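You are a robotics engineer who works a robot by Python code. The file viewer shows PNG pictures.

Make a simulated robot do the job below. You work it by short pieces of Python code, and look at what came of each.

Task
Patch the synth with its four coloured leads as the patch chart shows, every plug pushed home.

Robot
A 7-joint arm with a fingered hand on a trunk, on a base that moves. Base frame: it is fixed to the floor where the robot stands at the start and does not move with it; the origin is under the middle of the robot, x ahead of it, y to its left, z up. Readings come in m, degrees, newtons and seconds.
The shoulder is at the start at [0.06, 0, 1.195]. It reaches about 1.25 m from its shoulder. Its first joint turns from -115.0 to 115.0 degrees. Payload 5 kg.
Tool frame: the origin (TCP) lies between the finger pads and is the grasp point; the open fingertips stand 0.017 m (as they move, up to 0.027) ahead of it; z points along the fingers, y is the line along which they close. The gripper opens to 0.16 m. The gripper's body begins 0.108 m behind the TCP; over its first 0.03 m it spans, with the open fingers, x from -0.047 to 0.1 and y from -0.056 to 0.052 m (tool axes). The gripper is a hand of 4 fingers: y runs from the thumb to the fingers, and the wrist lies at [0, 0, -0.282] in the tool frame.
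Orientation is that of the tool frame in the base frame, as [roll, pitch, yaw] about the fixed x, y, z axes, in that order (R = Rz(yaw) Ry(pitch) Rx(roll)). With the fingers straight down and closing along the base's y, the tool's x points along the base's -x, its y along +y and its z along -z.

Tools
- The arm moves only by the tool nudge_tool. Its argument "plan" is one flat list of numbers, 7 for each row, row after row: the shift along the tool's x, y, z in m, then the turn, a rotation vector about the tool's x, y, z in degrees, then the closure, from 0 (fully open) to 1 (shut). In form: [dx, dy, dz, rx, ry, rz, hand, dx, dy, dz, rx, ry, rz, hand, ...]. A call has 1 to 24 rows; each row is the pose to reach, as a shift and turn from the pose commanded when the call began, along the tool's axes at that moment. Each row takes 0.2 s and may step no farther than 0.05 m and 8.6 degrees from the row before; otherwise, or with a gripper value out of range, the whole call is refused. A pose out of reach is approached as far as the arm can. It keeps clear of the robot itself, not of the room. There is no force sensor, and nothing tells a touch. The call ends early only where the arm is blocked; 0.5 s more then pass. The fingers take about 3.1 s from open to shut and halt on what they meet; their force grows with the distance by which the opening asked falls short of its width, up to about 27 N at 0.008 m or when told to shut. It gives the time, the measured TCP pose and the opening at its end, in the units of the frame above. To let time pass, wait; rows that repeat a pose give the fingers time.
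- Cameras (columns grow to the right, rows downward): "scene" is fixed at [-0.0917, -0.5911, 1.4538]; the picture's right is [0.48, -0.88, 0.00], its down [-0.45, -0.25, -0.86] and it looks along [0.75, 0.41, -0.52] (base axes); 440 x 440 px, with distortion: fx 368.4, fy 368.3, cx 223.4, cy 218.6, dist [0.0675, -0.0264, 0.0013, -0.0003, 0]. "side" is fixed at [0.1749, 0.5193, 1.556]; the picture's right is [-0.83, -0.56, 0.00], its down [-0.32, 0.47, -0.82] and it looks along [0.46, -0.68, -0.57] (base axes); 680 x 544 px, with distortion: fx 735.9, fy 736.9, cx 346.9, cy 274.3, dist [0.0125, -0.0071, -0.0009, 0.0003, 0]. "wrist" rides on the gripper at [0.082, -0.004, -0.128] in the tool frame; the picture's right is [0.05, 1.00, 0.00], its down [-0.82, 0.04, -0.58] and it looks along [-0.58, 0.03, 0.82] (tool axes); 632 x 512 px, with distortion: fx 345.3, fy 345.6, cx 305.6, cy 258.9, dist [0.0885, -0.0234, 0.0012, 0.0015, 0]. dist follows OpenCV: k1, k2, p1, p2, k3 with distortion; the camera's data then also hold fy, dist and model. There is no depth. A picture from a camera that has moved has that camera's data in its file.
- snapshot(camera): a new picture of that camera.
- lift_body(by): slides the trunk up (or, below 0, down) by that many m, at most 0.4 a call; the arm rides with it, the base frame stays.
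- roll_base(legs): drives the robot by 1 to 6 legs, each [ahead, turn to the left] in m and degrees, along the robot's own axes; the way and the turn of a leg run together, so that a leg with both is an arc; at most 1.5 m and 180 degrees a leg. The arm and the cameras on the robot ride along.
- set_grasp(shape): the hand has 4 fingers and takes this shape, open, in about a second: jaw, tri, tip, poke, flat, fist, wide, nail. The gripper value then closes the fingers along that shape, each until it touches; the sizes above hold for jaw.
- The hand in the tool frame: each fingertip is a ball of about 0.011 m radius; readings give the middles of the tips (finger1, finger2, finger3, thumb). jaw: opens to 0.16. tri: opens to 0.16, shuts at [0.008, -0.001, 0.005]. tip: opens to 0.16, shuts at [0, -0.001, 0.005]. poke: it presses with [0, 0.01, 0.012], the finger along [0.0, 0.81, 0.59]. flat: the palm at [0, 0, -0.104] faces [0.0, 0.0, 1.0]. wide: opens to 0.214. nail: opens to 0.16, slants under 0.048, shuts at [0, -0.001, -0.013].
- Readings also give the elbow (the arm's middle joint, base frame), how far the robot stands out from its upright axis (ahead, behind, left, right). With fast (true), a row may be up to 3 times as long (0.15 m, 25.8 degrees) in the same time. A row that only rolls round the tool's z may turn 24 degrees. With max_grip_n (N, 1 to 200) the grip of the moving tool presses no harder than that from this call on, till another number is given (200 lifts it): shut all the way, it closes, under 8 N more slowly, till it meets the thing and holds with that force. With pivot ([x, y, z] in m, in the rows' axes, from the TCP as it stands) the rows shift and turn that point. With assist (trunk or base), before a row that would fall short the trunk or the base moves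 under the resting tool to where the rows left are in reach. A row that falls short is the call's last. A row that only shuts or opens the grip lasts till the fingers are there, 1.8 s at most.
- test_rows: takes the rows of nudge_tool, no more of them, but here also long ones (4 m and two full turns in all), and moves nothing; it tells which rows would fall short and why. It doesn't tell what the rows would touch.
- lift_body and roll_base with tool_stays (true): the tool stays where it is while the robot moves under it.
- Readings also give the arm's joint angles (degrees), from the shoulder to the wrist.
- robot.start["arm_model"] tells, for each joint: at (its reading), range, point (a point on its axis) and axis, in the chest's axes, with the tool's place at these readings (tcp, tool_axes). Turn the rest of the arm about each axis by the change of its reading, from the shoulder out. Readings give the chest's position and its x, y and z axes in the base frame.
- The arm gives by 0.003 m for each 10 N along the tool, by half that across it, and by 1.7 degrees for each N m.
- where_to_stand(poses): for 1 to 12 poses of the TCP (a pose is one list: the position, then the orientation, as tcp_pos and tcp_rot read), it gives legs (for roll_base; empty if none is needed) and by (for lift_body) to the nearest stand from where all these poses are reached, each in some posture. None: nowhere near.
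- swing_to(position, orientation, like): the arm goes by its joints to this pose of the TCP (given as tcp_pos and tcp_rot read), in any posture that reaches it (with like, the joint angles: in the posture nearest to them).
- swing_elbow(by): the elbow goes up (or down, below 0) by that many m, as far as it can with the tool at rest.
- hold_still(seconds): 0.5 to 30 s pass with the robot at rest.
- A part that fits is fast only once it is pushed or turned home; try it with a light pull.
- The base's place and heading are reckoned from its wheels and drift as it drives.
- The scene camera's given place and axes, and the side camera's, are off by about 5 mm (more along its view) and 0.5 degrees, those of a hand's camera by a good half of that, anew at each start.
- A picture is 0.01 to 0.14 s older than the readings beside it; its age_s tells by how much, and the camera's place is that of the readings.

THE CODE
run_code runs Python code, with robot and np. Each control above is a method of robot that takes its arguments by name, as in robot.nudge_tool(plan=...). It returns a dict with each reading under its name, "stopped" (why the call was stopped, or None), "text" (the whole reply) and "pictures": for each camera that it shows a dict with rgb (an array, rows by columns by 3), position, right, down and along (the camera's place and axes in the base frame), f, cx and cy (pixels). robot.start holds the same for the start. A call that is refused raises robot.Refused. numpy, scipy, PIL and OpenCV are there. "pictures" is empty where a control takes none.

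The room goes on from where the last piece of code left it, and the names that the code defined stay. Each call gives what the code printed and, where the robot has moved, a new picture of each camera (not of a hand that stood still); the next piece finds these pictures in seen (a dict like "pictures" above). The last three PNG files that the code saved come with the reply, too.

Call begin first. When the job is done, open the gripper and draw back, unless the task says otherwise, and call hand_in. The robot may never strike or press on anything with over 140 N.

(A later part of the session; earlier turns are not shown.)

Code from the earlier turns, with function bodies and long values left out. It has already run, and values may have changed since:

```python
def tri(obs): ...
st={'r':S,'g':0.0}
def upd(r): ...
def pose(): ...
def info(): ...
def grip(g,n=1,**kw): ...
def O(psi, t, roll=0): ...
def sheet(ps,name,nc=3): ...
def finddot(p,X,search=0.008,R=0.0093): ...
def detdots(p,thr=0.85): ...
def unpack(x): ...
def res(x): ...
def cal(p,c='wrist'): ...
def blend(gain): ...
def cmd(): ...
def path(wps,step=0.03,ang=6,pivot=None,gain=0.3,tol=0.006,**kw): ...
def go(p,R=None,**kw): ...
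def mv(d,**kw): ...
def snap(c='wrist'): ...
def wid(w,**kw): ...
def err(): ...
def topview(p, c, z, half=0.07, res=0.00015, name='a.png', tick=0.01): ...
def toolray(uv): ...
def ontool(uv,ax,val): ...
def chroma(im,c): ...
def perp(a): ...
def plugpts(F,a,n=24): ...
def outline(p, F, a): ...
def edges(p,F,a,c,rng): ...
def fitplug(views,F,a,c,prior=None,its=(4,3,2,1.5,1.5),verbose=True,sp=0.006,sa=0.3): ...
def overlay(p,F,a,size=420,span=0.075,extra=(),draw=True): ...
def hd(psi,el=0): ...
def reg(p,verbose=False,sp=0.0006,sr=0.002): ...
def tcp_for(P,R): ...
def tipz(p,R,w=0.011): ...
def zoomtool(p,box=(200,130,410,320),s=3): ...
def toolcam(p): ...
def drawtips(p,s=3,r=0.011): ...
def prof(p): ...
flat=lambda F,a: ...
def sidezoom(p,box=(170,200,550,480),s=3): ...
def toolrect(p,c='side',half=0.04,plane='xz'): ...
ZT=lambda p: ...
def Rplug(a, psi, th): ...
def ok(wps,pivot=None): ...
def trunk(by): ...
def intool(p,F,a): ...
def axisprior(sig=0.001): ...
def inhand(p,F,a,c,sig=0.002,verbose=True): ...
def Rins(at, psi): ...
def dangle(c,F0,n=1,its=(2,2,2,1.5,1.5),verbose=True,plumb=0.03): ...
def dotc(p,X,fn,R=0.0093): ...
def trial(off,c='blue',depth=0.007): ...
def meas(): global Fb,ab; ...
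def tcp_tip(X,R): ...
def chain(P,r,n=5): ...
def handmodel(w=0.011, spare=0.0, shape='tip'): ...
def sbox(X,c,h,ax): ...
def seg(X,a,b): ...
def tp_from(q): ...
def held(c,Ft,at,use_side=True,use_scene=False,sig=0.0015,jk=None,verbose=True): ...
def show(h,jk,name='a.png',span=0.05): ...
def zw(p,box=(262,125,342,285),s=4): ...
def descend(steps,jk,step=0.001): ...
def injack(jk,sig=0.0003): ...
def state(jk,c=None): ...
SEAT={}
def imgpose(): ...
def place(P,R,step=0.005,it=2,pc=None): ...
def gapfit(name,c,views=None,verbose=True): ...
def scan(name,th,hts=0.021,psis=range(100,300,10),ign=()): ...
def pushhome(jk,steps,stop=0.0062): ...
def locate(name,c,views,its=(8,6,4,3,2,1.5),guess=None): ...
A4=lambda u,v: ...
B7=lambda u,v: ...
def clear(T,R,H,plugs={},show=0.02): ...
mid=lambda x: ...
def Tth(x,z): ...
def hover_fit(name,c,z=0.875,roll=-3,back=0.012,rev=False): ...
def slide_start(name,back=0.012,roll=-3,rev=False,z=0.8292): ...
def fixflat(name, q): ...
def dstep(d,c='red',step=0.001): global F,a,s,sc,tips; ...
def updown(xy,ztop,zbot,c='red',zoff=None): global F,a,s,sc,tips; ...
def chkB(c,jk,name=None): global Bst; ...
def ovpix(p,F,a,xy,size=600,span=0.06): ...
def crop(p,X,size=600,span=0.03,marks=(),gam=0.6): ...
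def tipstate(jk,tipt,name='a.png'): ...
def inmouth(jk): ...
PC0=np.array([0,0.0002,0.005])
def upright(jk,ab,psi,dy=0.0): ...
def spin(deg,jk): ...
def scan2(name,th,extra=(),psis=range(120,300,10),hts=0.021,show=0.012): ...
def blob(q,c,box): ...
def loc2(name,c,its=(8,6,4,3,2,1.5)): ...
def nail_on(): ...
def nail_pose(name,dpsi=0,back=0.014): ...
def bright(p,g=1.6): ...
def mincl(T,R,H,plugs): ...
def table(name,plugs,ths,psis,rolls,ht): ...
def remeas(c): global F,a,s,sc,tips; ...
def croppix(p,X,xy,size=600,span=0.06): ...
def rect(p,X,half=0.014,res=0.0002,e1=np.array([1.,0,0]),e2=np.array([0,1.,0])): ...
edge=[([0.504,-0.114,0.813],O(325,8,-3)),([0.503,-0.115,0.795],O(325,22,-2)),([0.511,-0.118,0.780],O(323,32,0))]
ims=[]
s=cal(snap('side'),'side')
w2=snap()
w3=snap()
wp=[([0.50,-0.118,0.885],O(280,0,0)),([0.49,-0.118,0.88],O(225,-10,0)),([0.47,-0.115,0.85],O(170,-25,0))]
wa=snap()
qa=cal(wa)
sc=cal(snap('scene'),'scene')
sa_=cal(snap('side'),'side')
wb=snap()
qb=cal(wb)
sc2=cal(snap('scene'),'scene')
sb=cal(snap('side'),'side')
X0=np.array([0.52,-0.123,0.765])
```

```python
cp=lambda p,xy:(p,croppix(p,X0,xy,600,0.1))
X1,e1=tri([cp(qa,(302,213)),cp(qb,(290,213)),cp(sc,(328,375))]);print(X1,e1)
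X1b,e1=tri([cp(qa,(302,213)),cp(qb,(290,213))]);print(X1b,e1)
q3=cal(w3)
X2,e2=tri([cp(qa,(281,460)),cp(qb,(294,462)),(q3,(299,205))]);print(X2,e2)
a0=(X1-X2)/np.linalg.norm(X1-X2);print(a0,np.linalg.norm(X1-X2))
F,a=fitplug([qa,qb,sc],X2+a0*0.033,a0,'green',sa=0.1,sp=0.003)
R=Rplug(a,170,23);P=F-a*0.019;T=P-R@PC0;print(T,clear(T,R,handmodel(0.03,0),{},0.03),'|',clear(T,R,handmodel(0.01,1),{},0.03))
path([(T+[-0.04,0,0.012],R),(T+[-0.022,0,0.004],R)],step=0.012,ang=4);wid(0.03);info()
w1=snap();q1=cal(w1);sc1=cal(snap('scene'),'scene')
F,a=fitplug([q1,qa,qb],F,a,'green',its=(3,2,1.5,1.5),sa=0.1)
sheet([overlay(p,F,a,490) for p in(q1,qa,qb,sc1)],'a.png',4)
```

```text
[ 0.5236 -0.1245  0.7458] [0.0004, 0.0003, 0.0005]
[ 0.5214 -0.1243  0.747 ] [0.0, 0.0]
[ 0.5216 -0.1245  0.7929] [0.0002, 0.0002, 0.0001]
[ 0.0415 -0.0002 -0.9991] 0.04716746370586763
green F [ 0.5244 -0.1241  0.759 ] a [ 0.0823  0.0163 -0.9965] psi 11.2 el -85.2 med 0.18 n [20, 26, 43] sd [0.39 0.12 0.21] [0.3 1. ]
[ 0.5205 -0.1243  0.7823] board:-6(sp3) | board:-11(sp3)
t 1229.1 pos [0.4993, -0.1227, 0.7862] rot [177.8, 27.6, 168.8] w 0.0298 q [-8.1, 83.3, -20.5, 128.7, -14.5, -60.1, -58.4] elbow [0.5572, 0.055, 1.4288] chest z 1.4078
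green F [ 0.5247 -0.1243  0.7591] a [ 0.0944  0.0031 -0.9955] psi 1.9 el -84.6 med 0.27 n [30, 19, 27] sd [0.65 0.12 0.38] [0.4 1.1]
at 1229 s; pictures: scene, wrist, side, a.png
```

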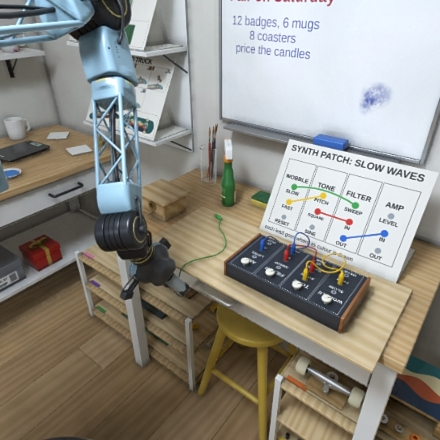

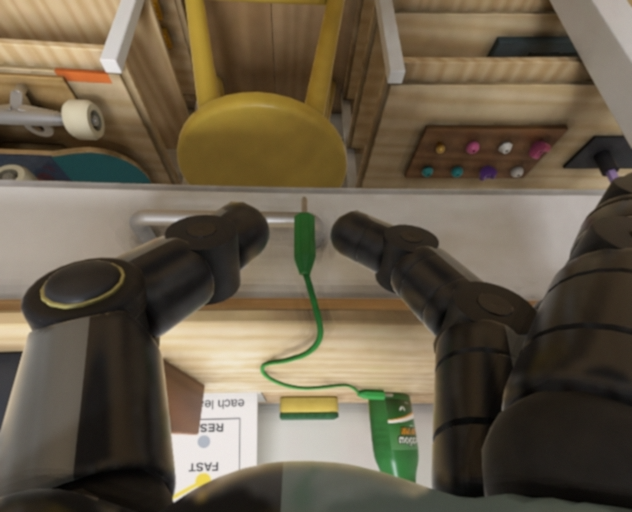

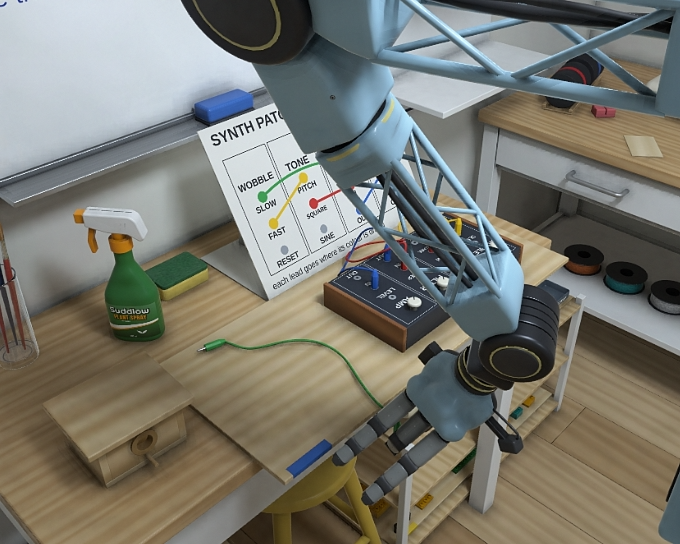

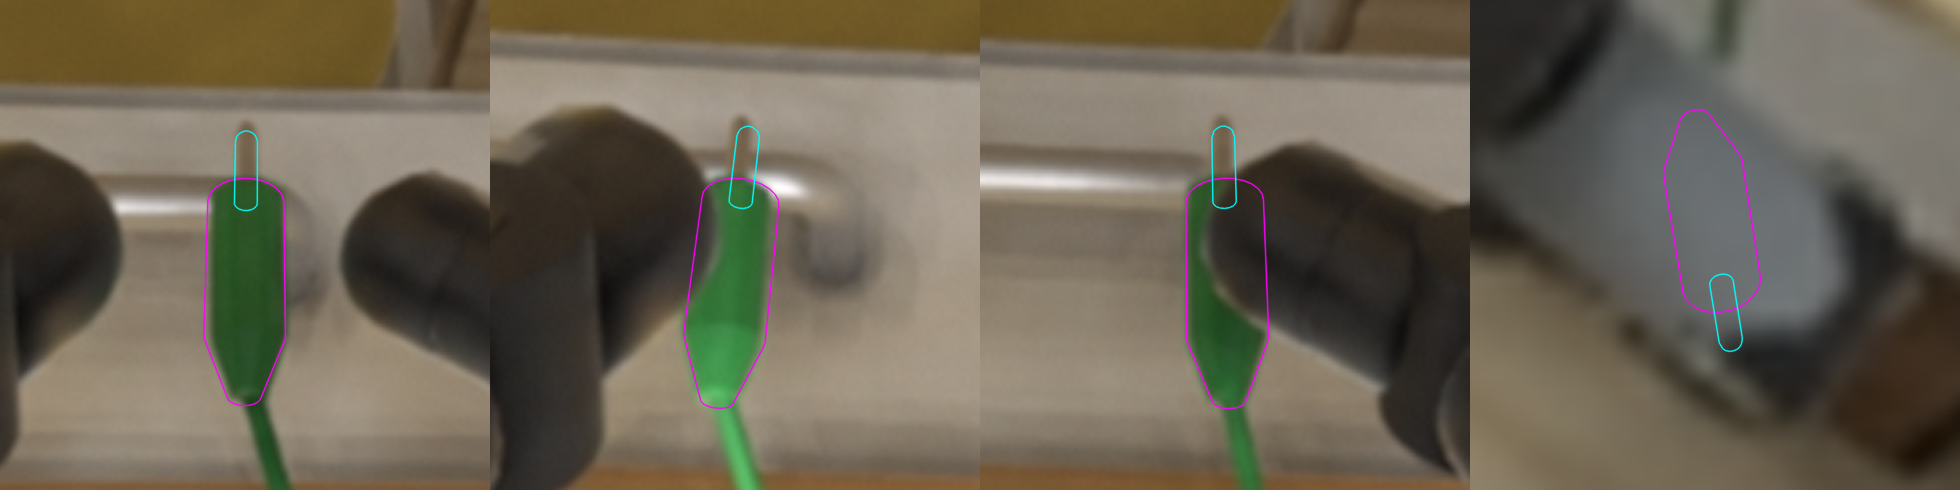

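```python
a=np.array([0.0,0,-1.]);F=np.array([0.5217,-0.1244,0.7598]);P=F-a*0.019
for ps in(180,185,190,195):
    R=Rplug(a,ps,23);T=P-R@PC0;print(ps,clear(T,R,handmodel(0.03,0),{},0.03),'|',clear(T,R,handmodel(0.01,1),{},0.03))
R=Rplug(a,190,23);T=P-R@PC0;h_=hd(190)
path([(T+h_*0.03+[0,0,0.004],R)],step=0.005,ang=4);wc=snap();qc=cal(wc);sc1=cal(snap('scene'),'scene')
path([(T+h_*0.015+[0,0,0.002],R)],step=0.005,ang=4);wd=snap();qd=cal(wd);info()
Xt=F-a*0.033;Xp=F+a*0.014
sheet([crop(p,P,640,0.08,[(Xt,(255,0,255)),(Xp,(0,255,255)),(P,(255,0,0)),(pose()[0]+pose()[1]@PC0,(255,255,0))]) for p in(qc,qd,sc1)],'a.png',3)
```

```text
180 board:10(thumb) | board:4(sp3)
185 board:7(thumb) | board:9(thumb)
190 board:4(thumb) | board:7(thumb)
195 board:-0(thumb) | board:4(thumb)
t 1232.3 pos [0.5053, -0.127, 0.786] rot [179.8, 23.1, -169.9] w 0.0294 q [-9.5, 83.6, -27.0, 125.8, -31.1, -58.6, -64.7] elbow [0.5549, 0.0649, 1.4218] chest z 1.4078
at 1232 s; pictures: scene, wrist, side, a.png
```

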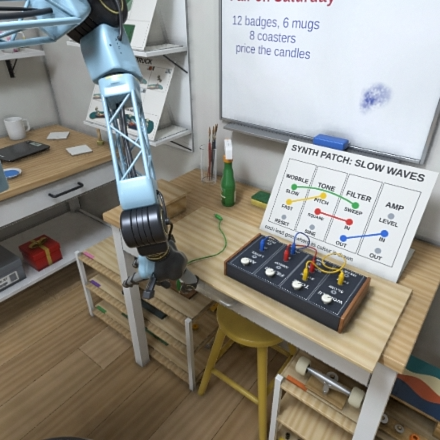

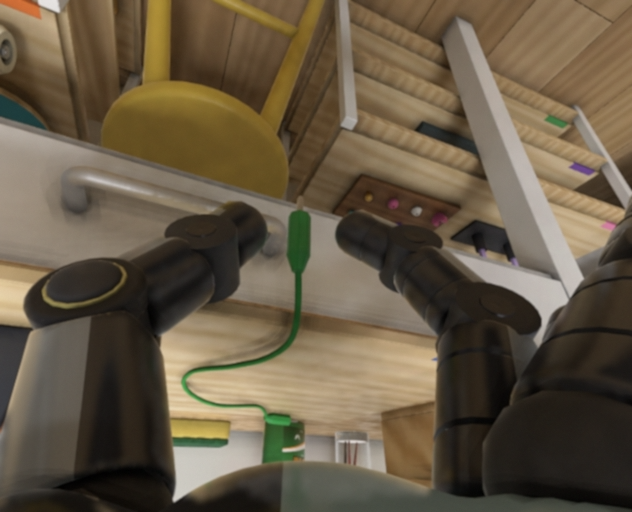

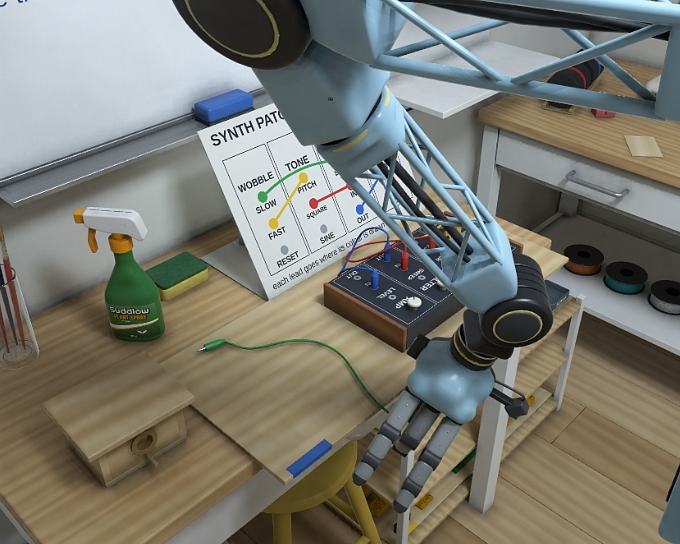

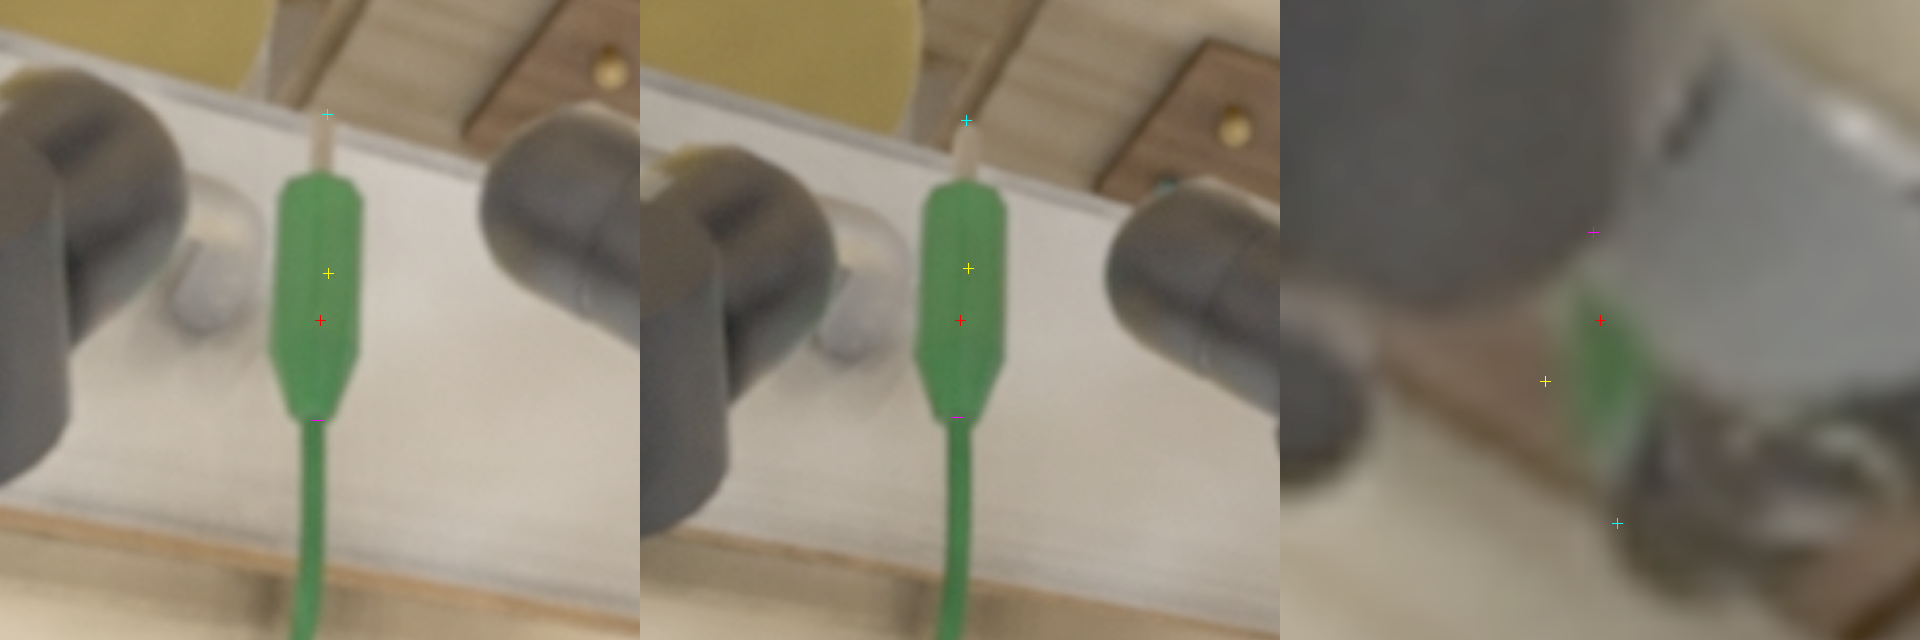

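```python
wid(0.022)
R=Rplug(a,186,23);T=P-R@PC0;print(clear(T,R,handmodel(0.022,0),{},0.03),'|',clear(T,R,handmodel(0.01,1),{},0.03))
path([(T+hd(186)*0.007,R),(T,R)],step=0.003,ang=2,gain=0)
w0=snap();q0=cal(w0);tp,tR=tp_from(q0);print('pinch-P',np.round((tp+tR@PC0-P)*1000,1),np.round((pose()[0]-cmd()[0])*1000,1))
grip(0.965,4,max_grip_n=12);info();print(st['r']['fingertips']);w1=snap()
mv([-0.006,0,0.012],step=0.004,gain=0);w2=snap();info()
sheet([zoomtool(bright(x,1.3)) for x in(w0,w1,w2)],'a.png',3)
```

```text
board:7(thumb) | board:9(thumb)
pinch-P [ 0.3  0.8 -0.4] [ 0.5  0.6 -0.5]
t 1236.7 pos [0.5203, -0.1242, 0.783] rot [179.8, 23.2, -173.9] w 0.0082 q [-9.7, 82.7, -25.7, 124.6, -28.9, -55.5, -61.9] elbow [0.5591, 0.0645, 1.4313] chest z 1.4078
[[0.0302, 0.1052, 0.0001], [-0.0005, 0.014, 0.0053], [-0.0302, 0.105, -0.0008], [0.0002, -0.0163, 0.004]]
t 1237.9 pos [0.5135, -0.1238, 0.7951] rot [179.9, 23.3, -173.9] w 0.0075 q [-9.9, 81.5, -26.2, 126.5, -29.2, -56.3, -62.3] elbow [0.5557, 0.0698, 1.4419] chest z 1.4078
at 1238 s; pictures: scene, wrist, side, a.png
```

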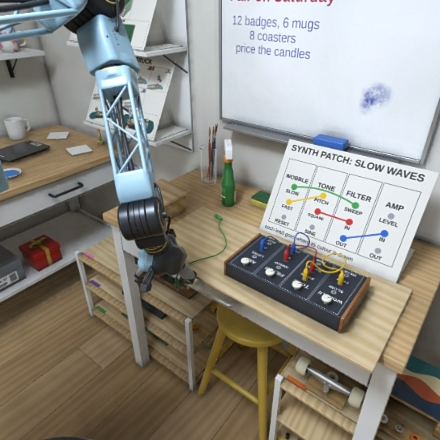

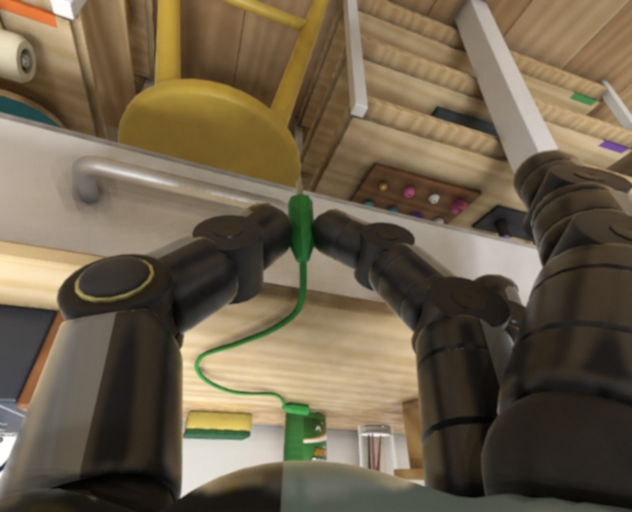

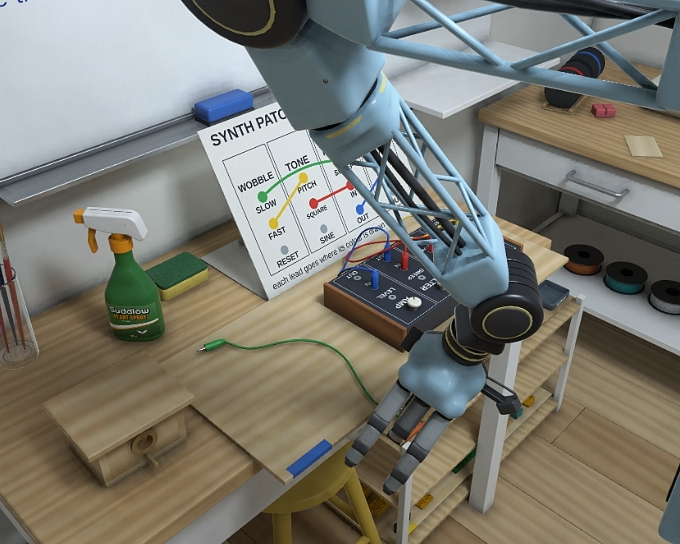

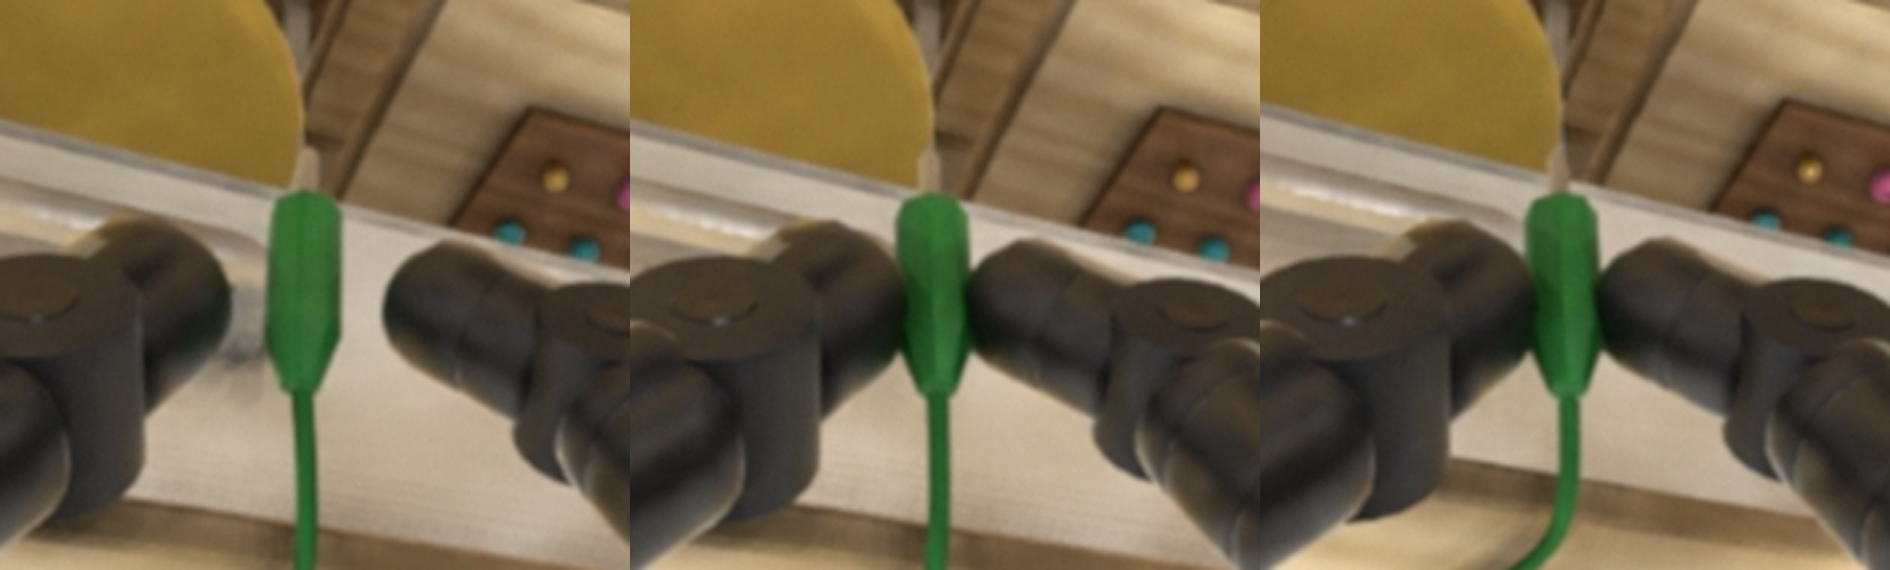

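```python
upd(robot.hold_still(seconds=2));w3=snap();print(st['r']['gripper_width'],st['r']['fingertips'])
at=np.array([np.sin(np.radians(23)),0.0,np.cos(np.radians(23))]);Ft=PC0+at*0.019
for x in(w0,w1,w2,w3):
    q=cal(x);tp,tR=tp_from(q)
    F_,a_=fitplug([bright(q,1.3)],tp+tR@Ft,tR@at,'green',sa=0.02,sp=0.004,verbose=False,its=(3,2,1.5,1.5))
    f_,b_=tR.T@(F_-tp),tR.T@a_;l=(f_-PC0)@b_;print(np.round(f_*1000,1),np.round(b_,3),'pinch',round(l*1000,1),'off',np.round((f_-b_*l-PC0)*1000,1))
sheet([zoomtool(bright(x,1.5),(270,175,335,275),7) for x in(w0,w1,w2,w3)],'a.png',4)
```

```text
0.0076 [[0.0303, 0.094, 0.0041], [-0.0005, 0.014, 0.0053], [-0.0297, 0.095, 0.0047], [0.0002, -0.0163, 0.004]]
[ 2.8  0.1 31.8] [ 0.486 -0.     0.874] pinch 24.7 off [-9.2 -0.1  5.1]
[ 3.3 -0.7 28.5] [ 0.401 -0.051  0.914] pinch 22.9 off [-5.9  0.3  2.6]
[ 3.5 -1.  28.2] [ 0.399 -0.064  0.915] pinch 22.7 off [-5.6  0.3  2.4]
[ 3.5 -1.  28.1] [ 0.398 -0.064  0.915] pinch 22.6 off [-5.5  0.2  2.4]
at 1240 s; pictures: scene, wrist, side, a.png
```

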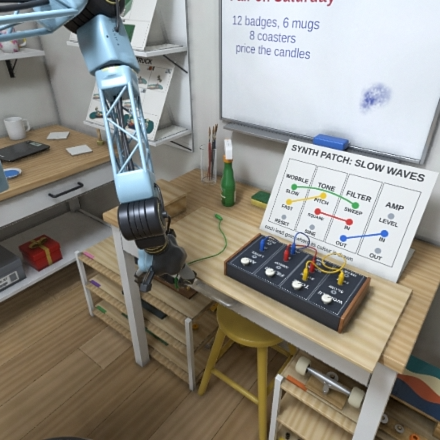

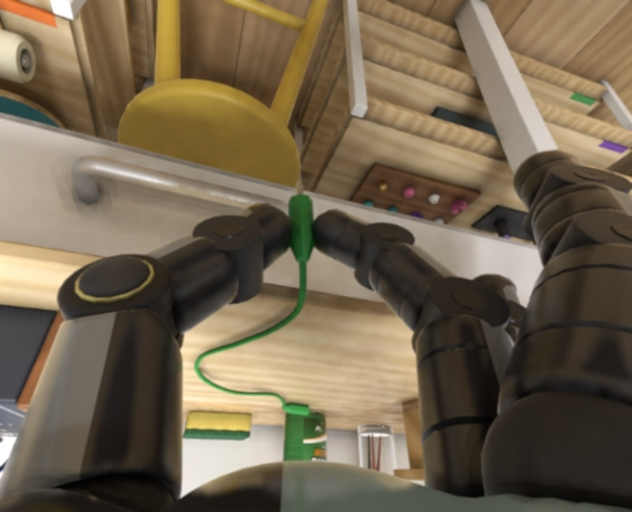

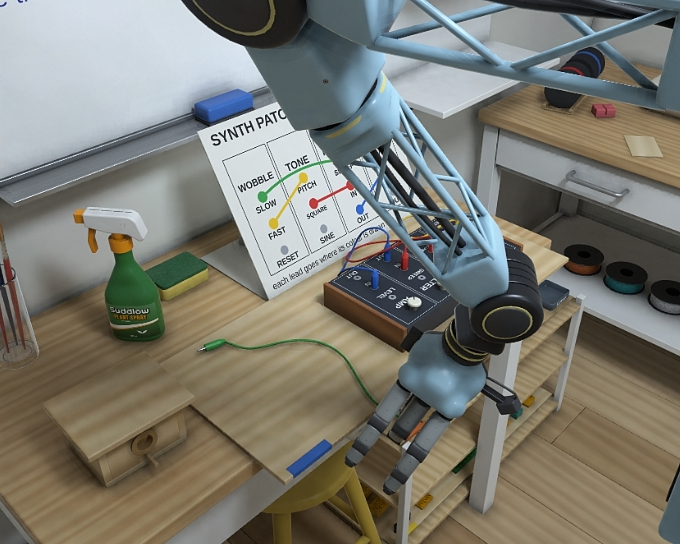

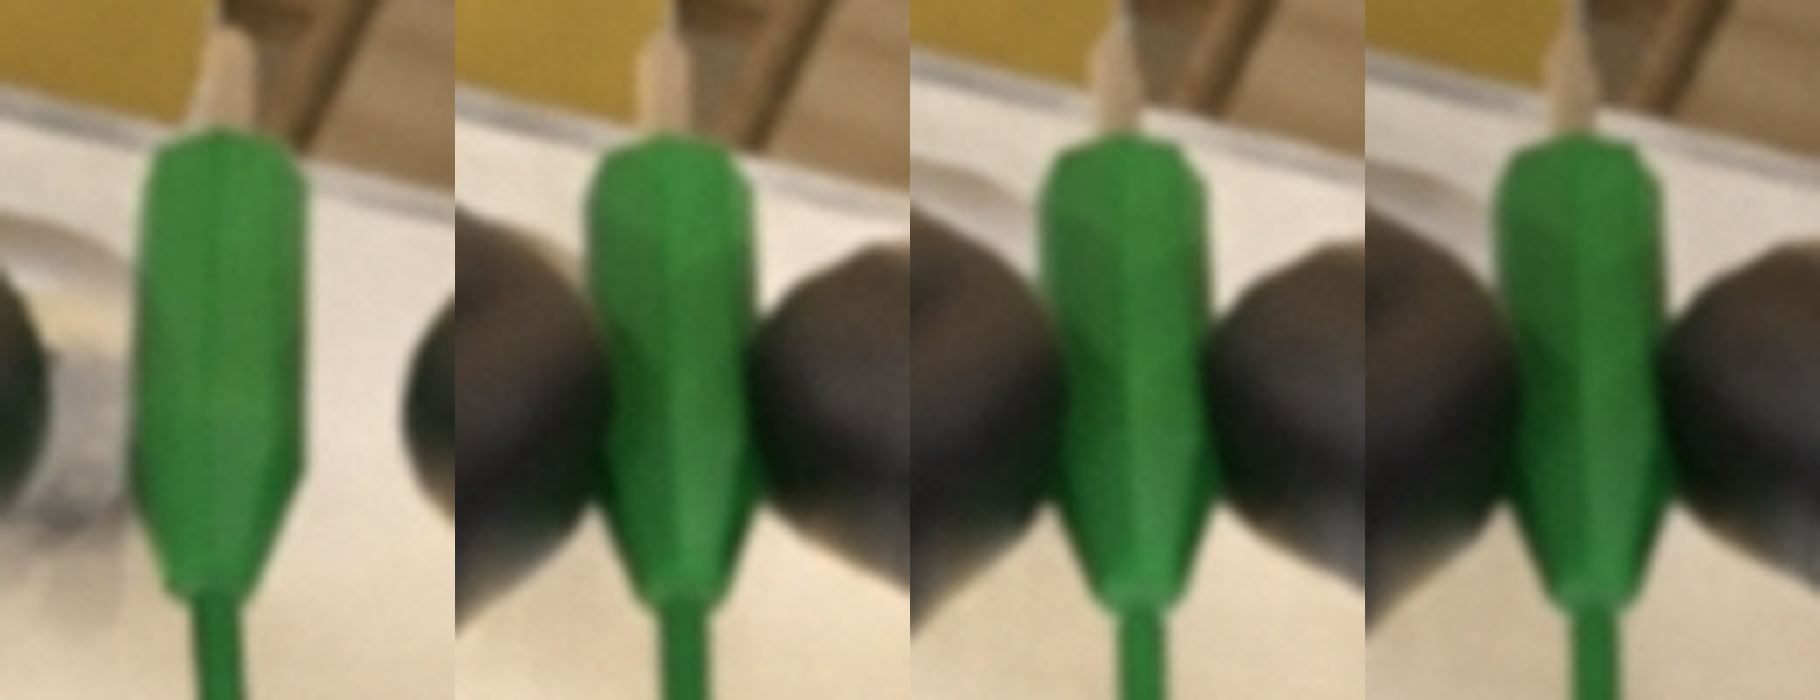

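```python
go(T,R,step=0.003,gain=0);wid(0.022);upd(robot.hold_still(seconds=0.8))
wa=snap();qa=cal(wa)
path([(T+hd(186)*0.03+[0,0.0,0.002],R)],step=0.005,gain=0);wb=snap();qb=cal(wb);sc=cal(snap('scene'),'scene');s=cal(snap('side'),'side')
path([(T+hd(186)*0.035+[0,0.06,0.01],O(215,-23))],step=0.008,ang=4,gain=0);wc=snap();qc=cal(wc);sc2=cal(snap('scene'),'scene');s2=cal(snap('side'),'side')
sheet([crop(p,P,640,0.08,[(Xt,(255,0,255)),(Xp,(0,255,255)),(P,(255,0,0))]) for p in(qa,qb,qc,sc,sc2,s2)],'a.png',3)
```

```text
at 1248 s; pictures: scene, wrist, side, a.png
```

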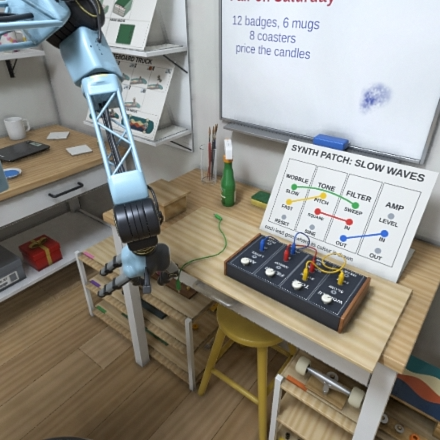

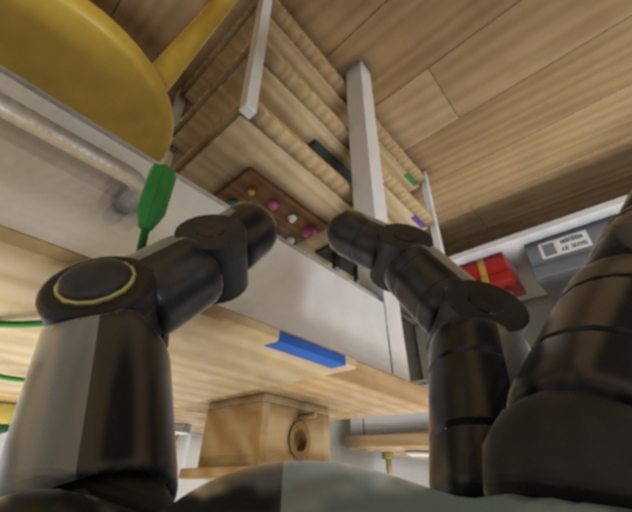

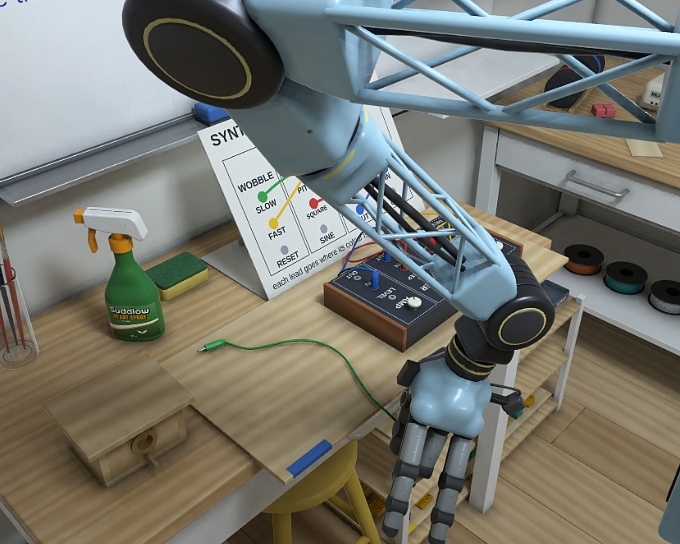

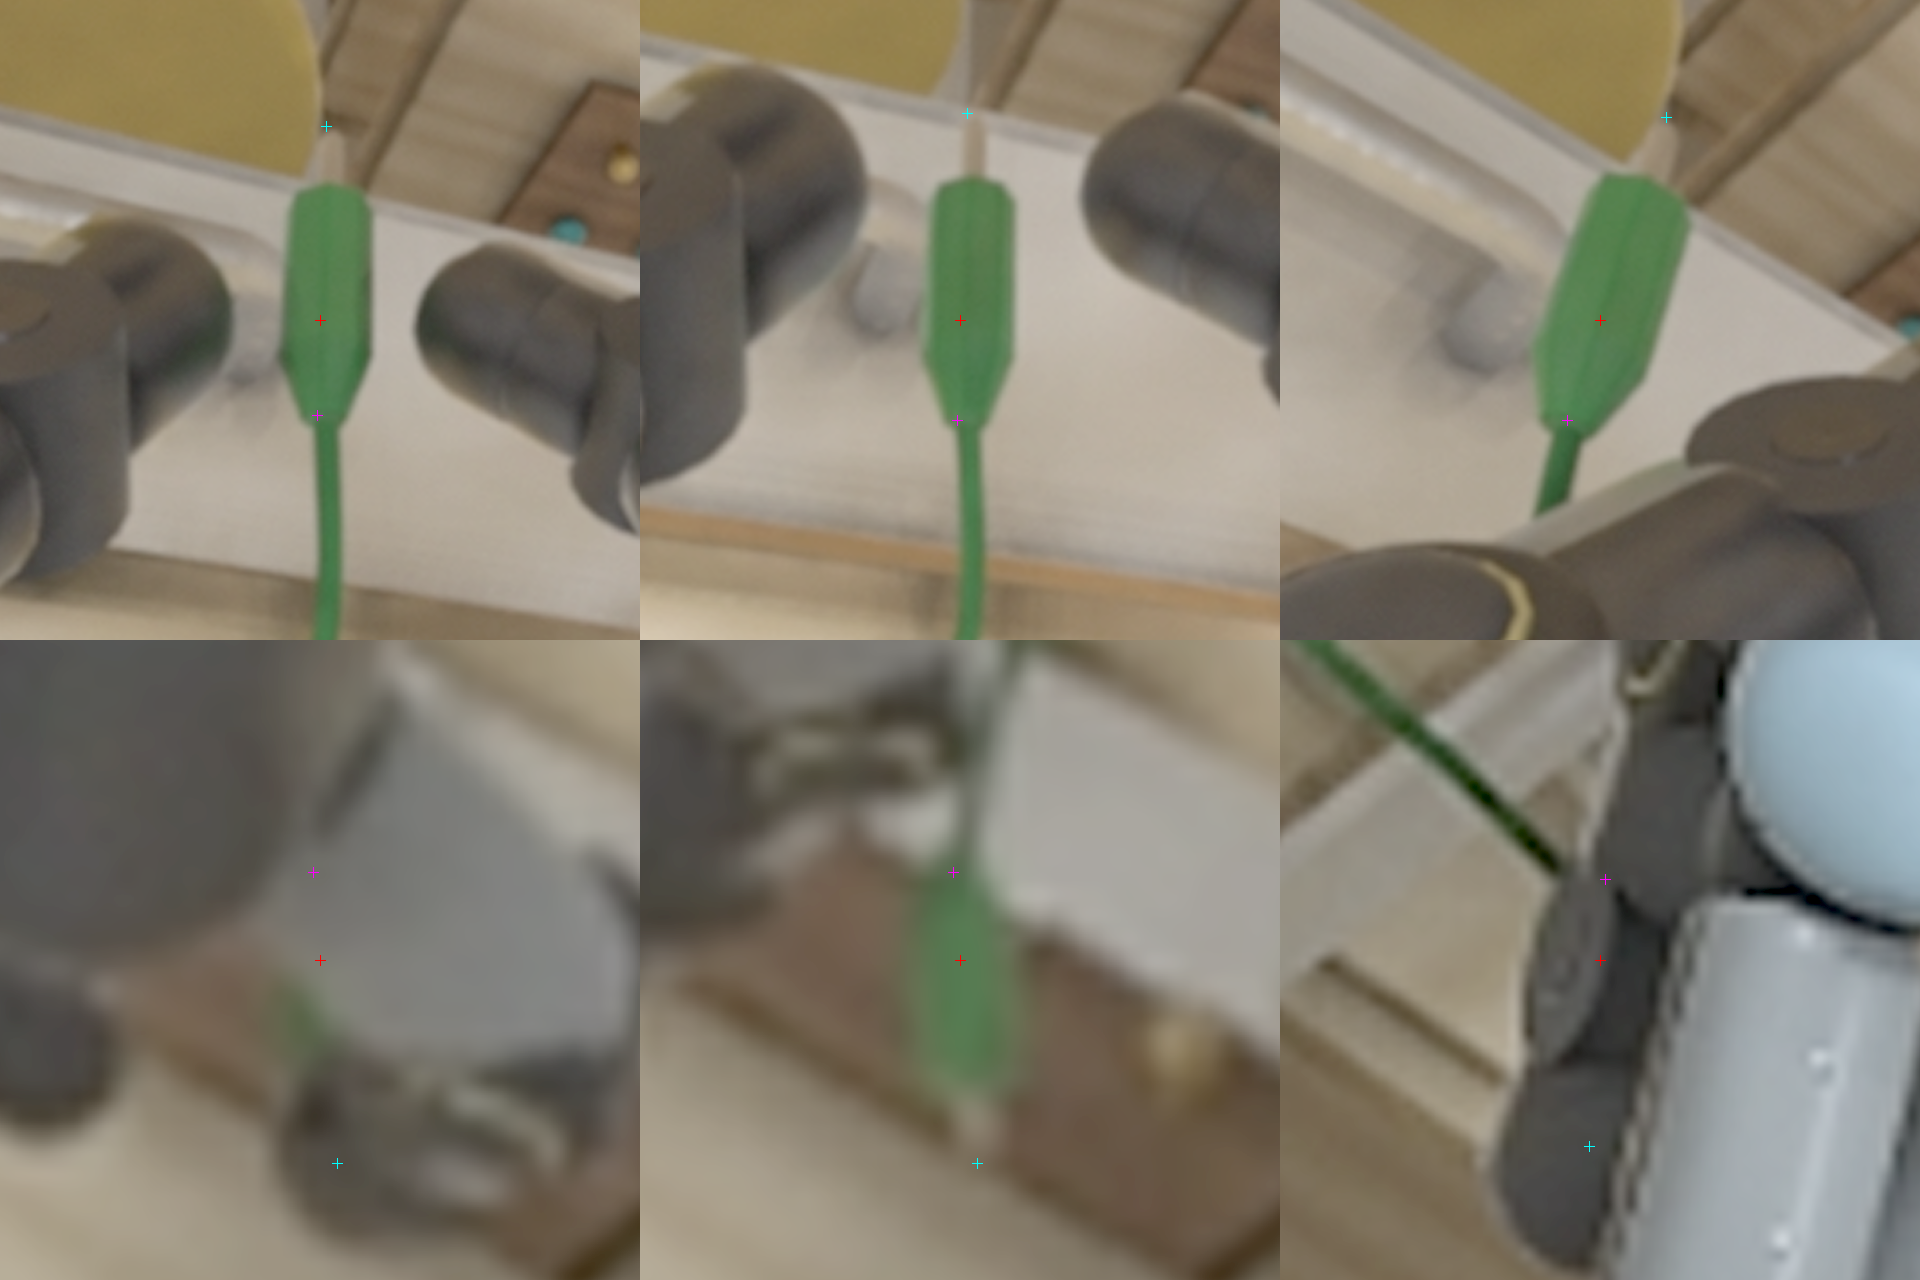

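```python
cp=lambda p,xy:(p,croppix(p,P,xy,640,0.08))
for ob in ([cp(qa,(327,422)),cp(qb,(328,426)),cp(qc,(288,424))],[cp(qa,(327,422)),cp(qb,(328,426)),cp(qc,(288,424)),cp(sc2,(322,228))]):
    X2,e2=tri(ob);print(X2,e2)
Xm,e=tri([cp(qa,(326,357)),cp(qb,(329,358)),cp(qc,(311,362))]);print(Xm,e)
Pn=np.array([X2[0]+0.0012,X2[1],X2[2]-0.0135]);print(Pn-P)
Tn=Pn-R@PC0;print(clear(Tn,R,handmodel(0.02,0),{},0.03))
path([(Tn+hd(186)*0.033+[0,0,0.003],R)],step=0.008,ang=4,gain=0)
path([(Tn+hd(186)*0.007,R),(Tn,R)],step=0.003,ang=2,gain=0)
w0=snap();q0=cal(w0);tp,tR=tp_from(q0);print('pinch-P',np.round((tp+tR@PC0-Pn)*1000,1),np.round((pose()[0]-cmd()[0])*1000,1))
grip(0.965,4,max_grip_n=12);info();print(st['r']['fingertips']);w1=snap()
mv([-0.006,0,0.012],step=0.004,gain=0);w2=snap();info();print(st['r']['fingertips'])
sheet([zoomtool(bright(x,1.5),(270,175,335,275),7) for x in(w0,w1,w2)],'a.png',3)
```

```text
[ 0.5195 -0.1238  0.7947] [0.0003, 0.0004, 0.0007]
[ 0.5248 -0.1232  0.7914] [0.0005, 0.0007, 0.0006, 0.0007]
[ 0.5236 -0.1233  0.7831] [0.0001, 0.0004, 0.0004]
[ 0.0043  0.0012 -0.0009]
board:4(thumb)
pinch-P [ 1.   0.7 -1. ] [ 1.4  0.7 -0.9]
t 1254.3 pos [0.5252, -0.123, 0.7816] rot [179.8, 22.9, -174.3] w 0.0073 q [-9.7, 82.4, -25.4, 124.1, -28.8, -54.6, -61.6] elbow [0.5545, 0.0657, 1.4321] chest z 1.4078
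[[0.03, 0.1037, 0.001], [-0.0004, 0.0126, 0.0058], [-0.0293, 0.1031, 0.0013], [-0.0002, -0.0173, 0.004]]
t 1255.6 pos [0.518, -0.1227, 0.7939] rot [179.8, 22.9, -174.3] w 0.0082 q [-9.8, 81.3, -25.9, 125.9, -29.2, -55.3, -61.9] elbow [0.5527, 0.0668, 1.4454] chest z 1.4078
[[0.0294, 0.103, 0.0022], [-0.0004, 0.0126, 0.0058], [-0.0295, 0.0936, 0.0046], [-0.0004, -0.0162, 0.0026]]
at 1256 s; pictures: scene, wrist, side, a.png
```

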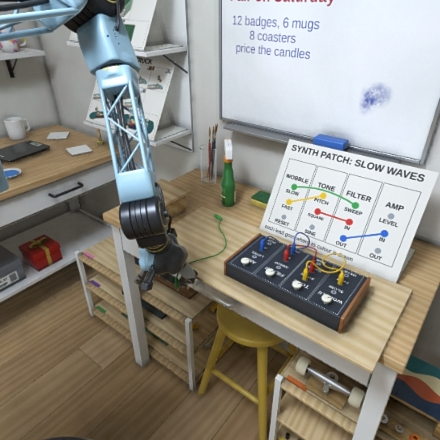

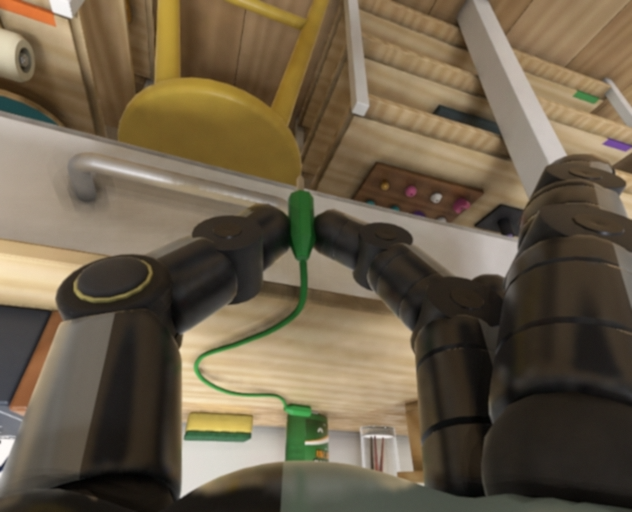

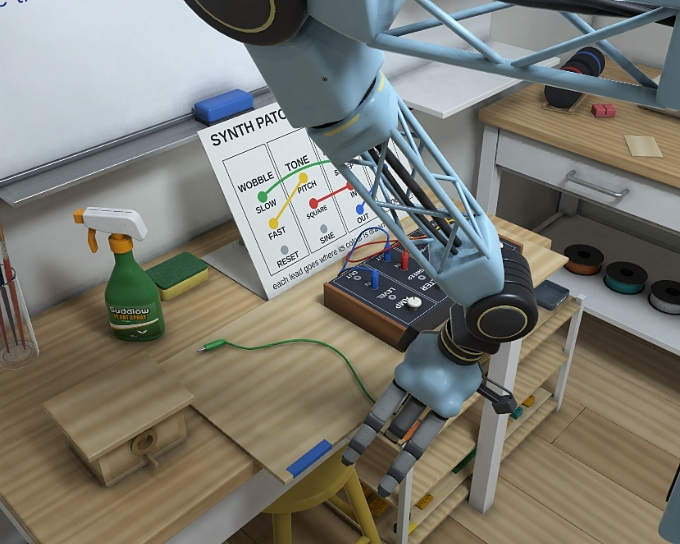

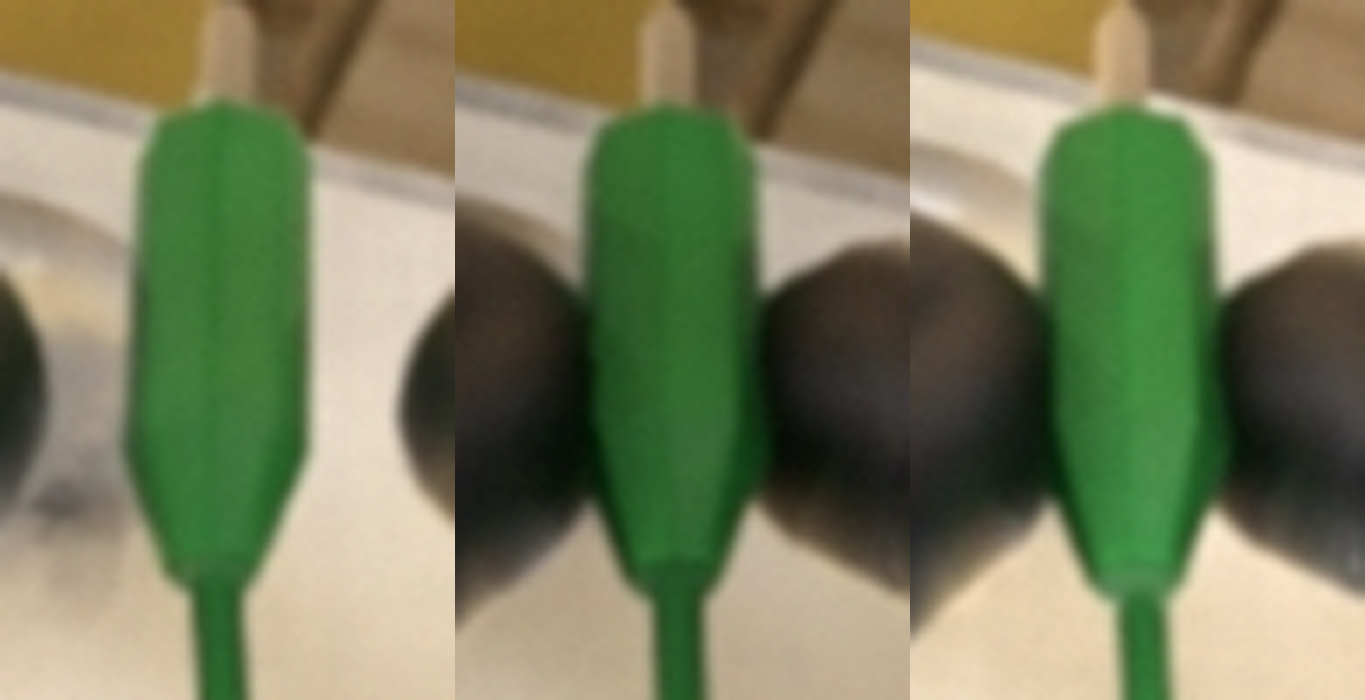

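```python
print('sweep');table('fil_sweep',SEAT,(16,23),(135,140,145,150,155),(0,-6),0.021)
print('slow');table('slow',SEAT,(16,),(20,40,60,75,90),(0,),0.021);table('slow',SEAT,(16,),(130,140,150,160,170),(0,-6),0.021)
at=np.array([np.sin(np.radians(23)),0.0,np.cos(np.radians(23))]);Ft=PC0+at*0.019
wp=[([0.505,-0.122,0.85],Rins(at,184)),([0.565,-0.12,0.95],Rins(at,178)),([0.66,-0.118,1.05],Rins(at,172)),([0.74,-0.115,1.13],Rins(at,168))]
if ok(wp):
    for x in wp: path([x],step=0.012,ang=3);info()
```

```text
sweep
th 16 roll 0 135: k 10 p  3 f 1 | 140: k 12 p  9 f 1 | 145: k 14 p  9 f 1 | 150: k 16 p  3 f 1 | 155: k 17 p -2 f 1
th 16 roll -6 135: k  9 p  3 f 3 | 140: k 11 p  9 f 3 | 145: k 13 p 12 f 3 | 150: k 15 p  5 f 3 | 155: k 17 p  1 f 3
th 23 roll 0 135: k  9 p  2 f-3 | 140: k 11 p  7 f-3 | 145: k 13 p  8 f-3 | 150: k 14 p  2 f-3 | 155: k 16 p -1 f-3
th 23 roll -6 135: k  8 p  2 f 3 | 140: k 10 p  8 f 3 | 145: k 12 p 12 f 3 | 150: k 14 p  6 f 3 | 155: k 15 p  2 f 3
slow
th 16 roll 0 20: k 14 p 14 f 6 | 40: k  6 p  4 f 1 | 60: k  0 p -7 f 1 | 75: k -2 p-14 f 1 | 90: k -2 p -8 f 1
th 16 roll 0 130: k  8 p -2 f 1 | 140: k 12 p  7 f 1 | 150: k 16 p  3 f 1 | 160: k 12 p -3 f 1 | 170: k -1 p  4 f 1
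th 16 roll -6 130: k  7 p -2 f 3 | 140: k 11 p  9 f 3 | 150: k 15 p  5 f 3 | 160: k 15 p -1 f 3 | 170: k  2 p  4 f 3
t 1257.2 pos [0.5052, -0.1209, 0.8489] rot [180.0, 22.9, -176.0] w 0.0082 q [-10.6, 75.3, -27.3, 132.6, -30.2, -55.5, -61.5] elbow [0.5483, 0.0729, 1.4989] chest z 1.4078
t 1259.7 pos [0.5651, -0.1199, 0.9511] rot [-179.9, 23.0, 178.0] w 0.0082 q [-11.7, 59.0, -28.6, 134.0, -36.6, -40.8, -52.4] elbow [0.5017, 0.0685, 1.6338] chest z 1.4078
t 1262.9 pos [0.66, -0.1182, 1.0504] rot [-179.8, 23.0, 172.1] w 0.0082 q [-7.2, 44.0, -21.8, 126.5, -49.8, -18.3, -36.5] elbow [0.4359, 0.0294, 1.7393] chest z 1.4074
t 1265.4 pos [0.7404, -0.1142, 1.1294] rot [-179.9, 23.0, 168.3] w 0.0081 q [17.8, 37.2, 10.6, 116.4, -60.9, 7.7, -29.6] elbow [0.3806, -0.0966, 1.7769] chest z 1.4075
at 1266 s; pictures: scene, wrist, side
```

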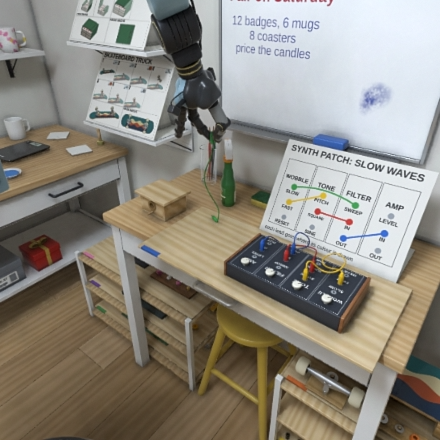

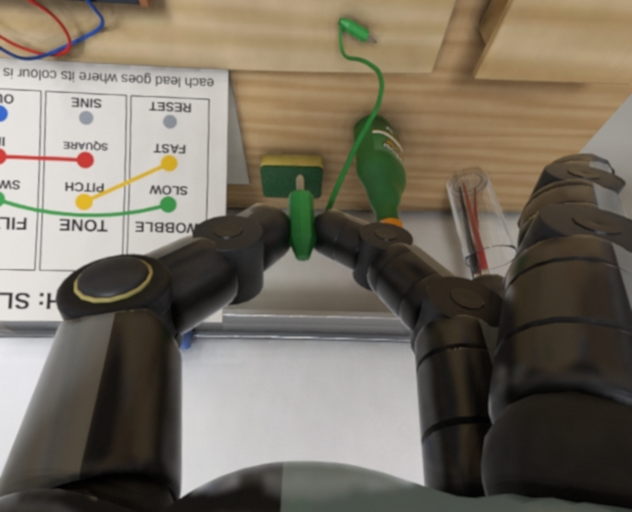

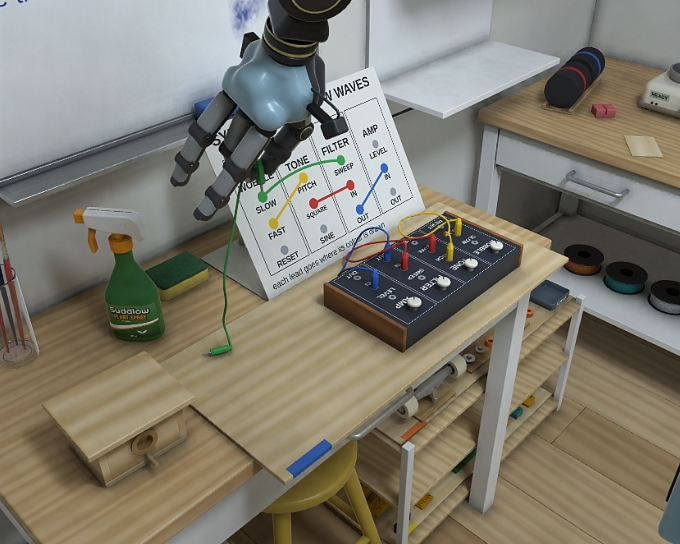

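```python
path([([0.765,-0.11,1.16],Rins(at,165))],step=0.006,ang=3)
upd(robot.lift_body(by=0.09));st['cmd']=pose();info()
Rh=Rins(at,144)
wp=[([0.75,-0.12,1.30],Rins(at,158)),([0.70,-0.20,1.35],Rh)]
wp2=[([0.62,-0.36,1.35],Rh),([0.578,-0.495,1.33],Rh)]
print(ok(wp+wp2+[([0.578,-0.495,1.24],Rh)]))
path(wp[:1],step=0.008,ang=3);info()
upd(robot.hold_still(seconds=1.5))
s=cal(snap('side'),'side');sc=cal(snap('scene'),'scene')
```

```text
t 1273.3 pos [0.7653, -0.1102, 1.2489] rot [180.0, 22.9, 165.1] w 0.0081 q [22.4, 36.9, 18.2, 112.8, -57.1, 15.2, -31.5] elbow [0.3743, -0.1131, 1.8727] chest z 1.4957
True
t 1275.8 pos [0.7499, -0.1204, 1.3007] rot [179.8, 23.1, 158.1] w 0.0081 q [24.1, 31.4, 20.4, 114.2, -51.3, 19.9, -30.3] elbow [0.337, -0.107, 1.9037] chest z 1.4958
at 1277 s; pictures: scene, wrist, side
```

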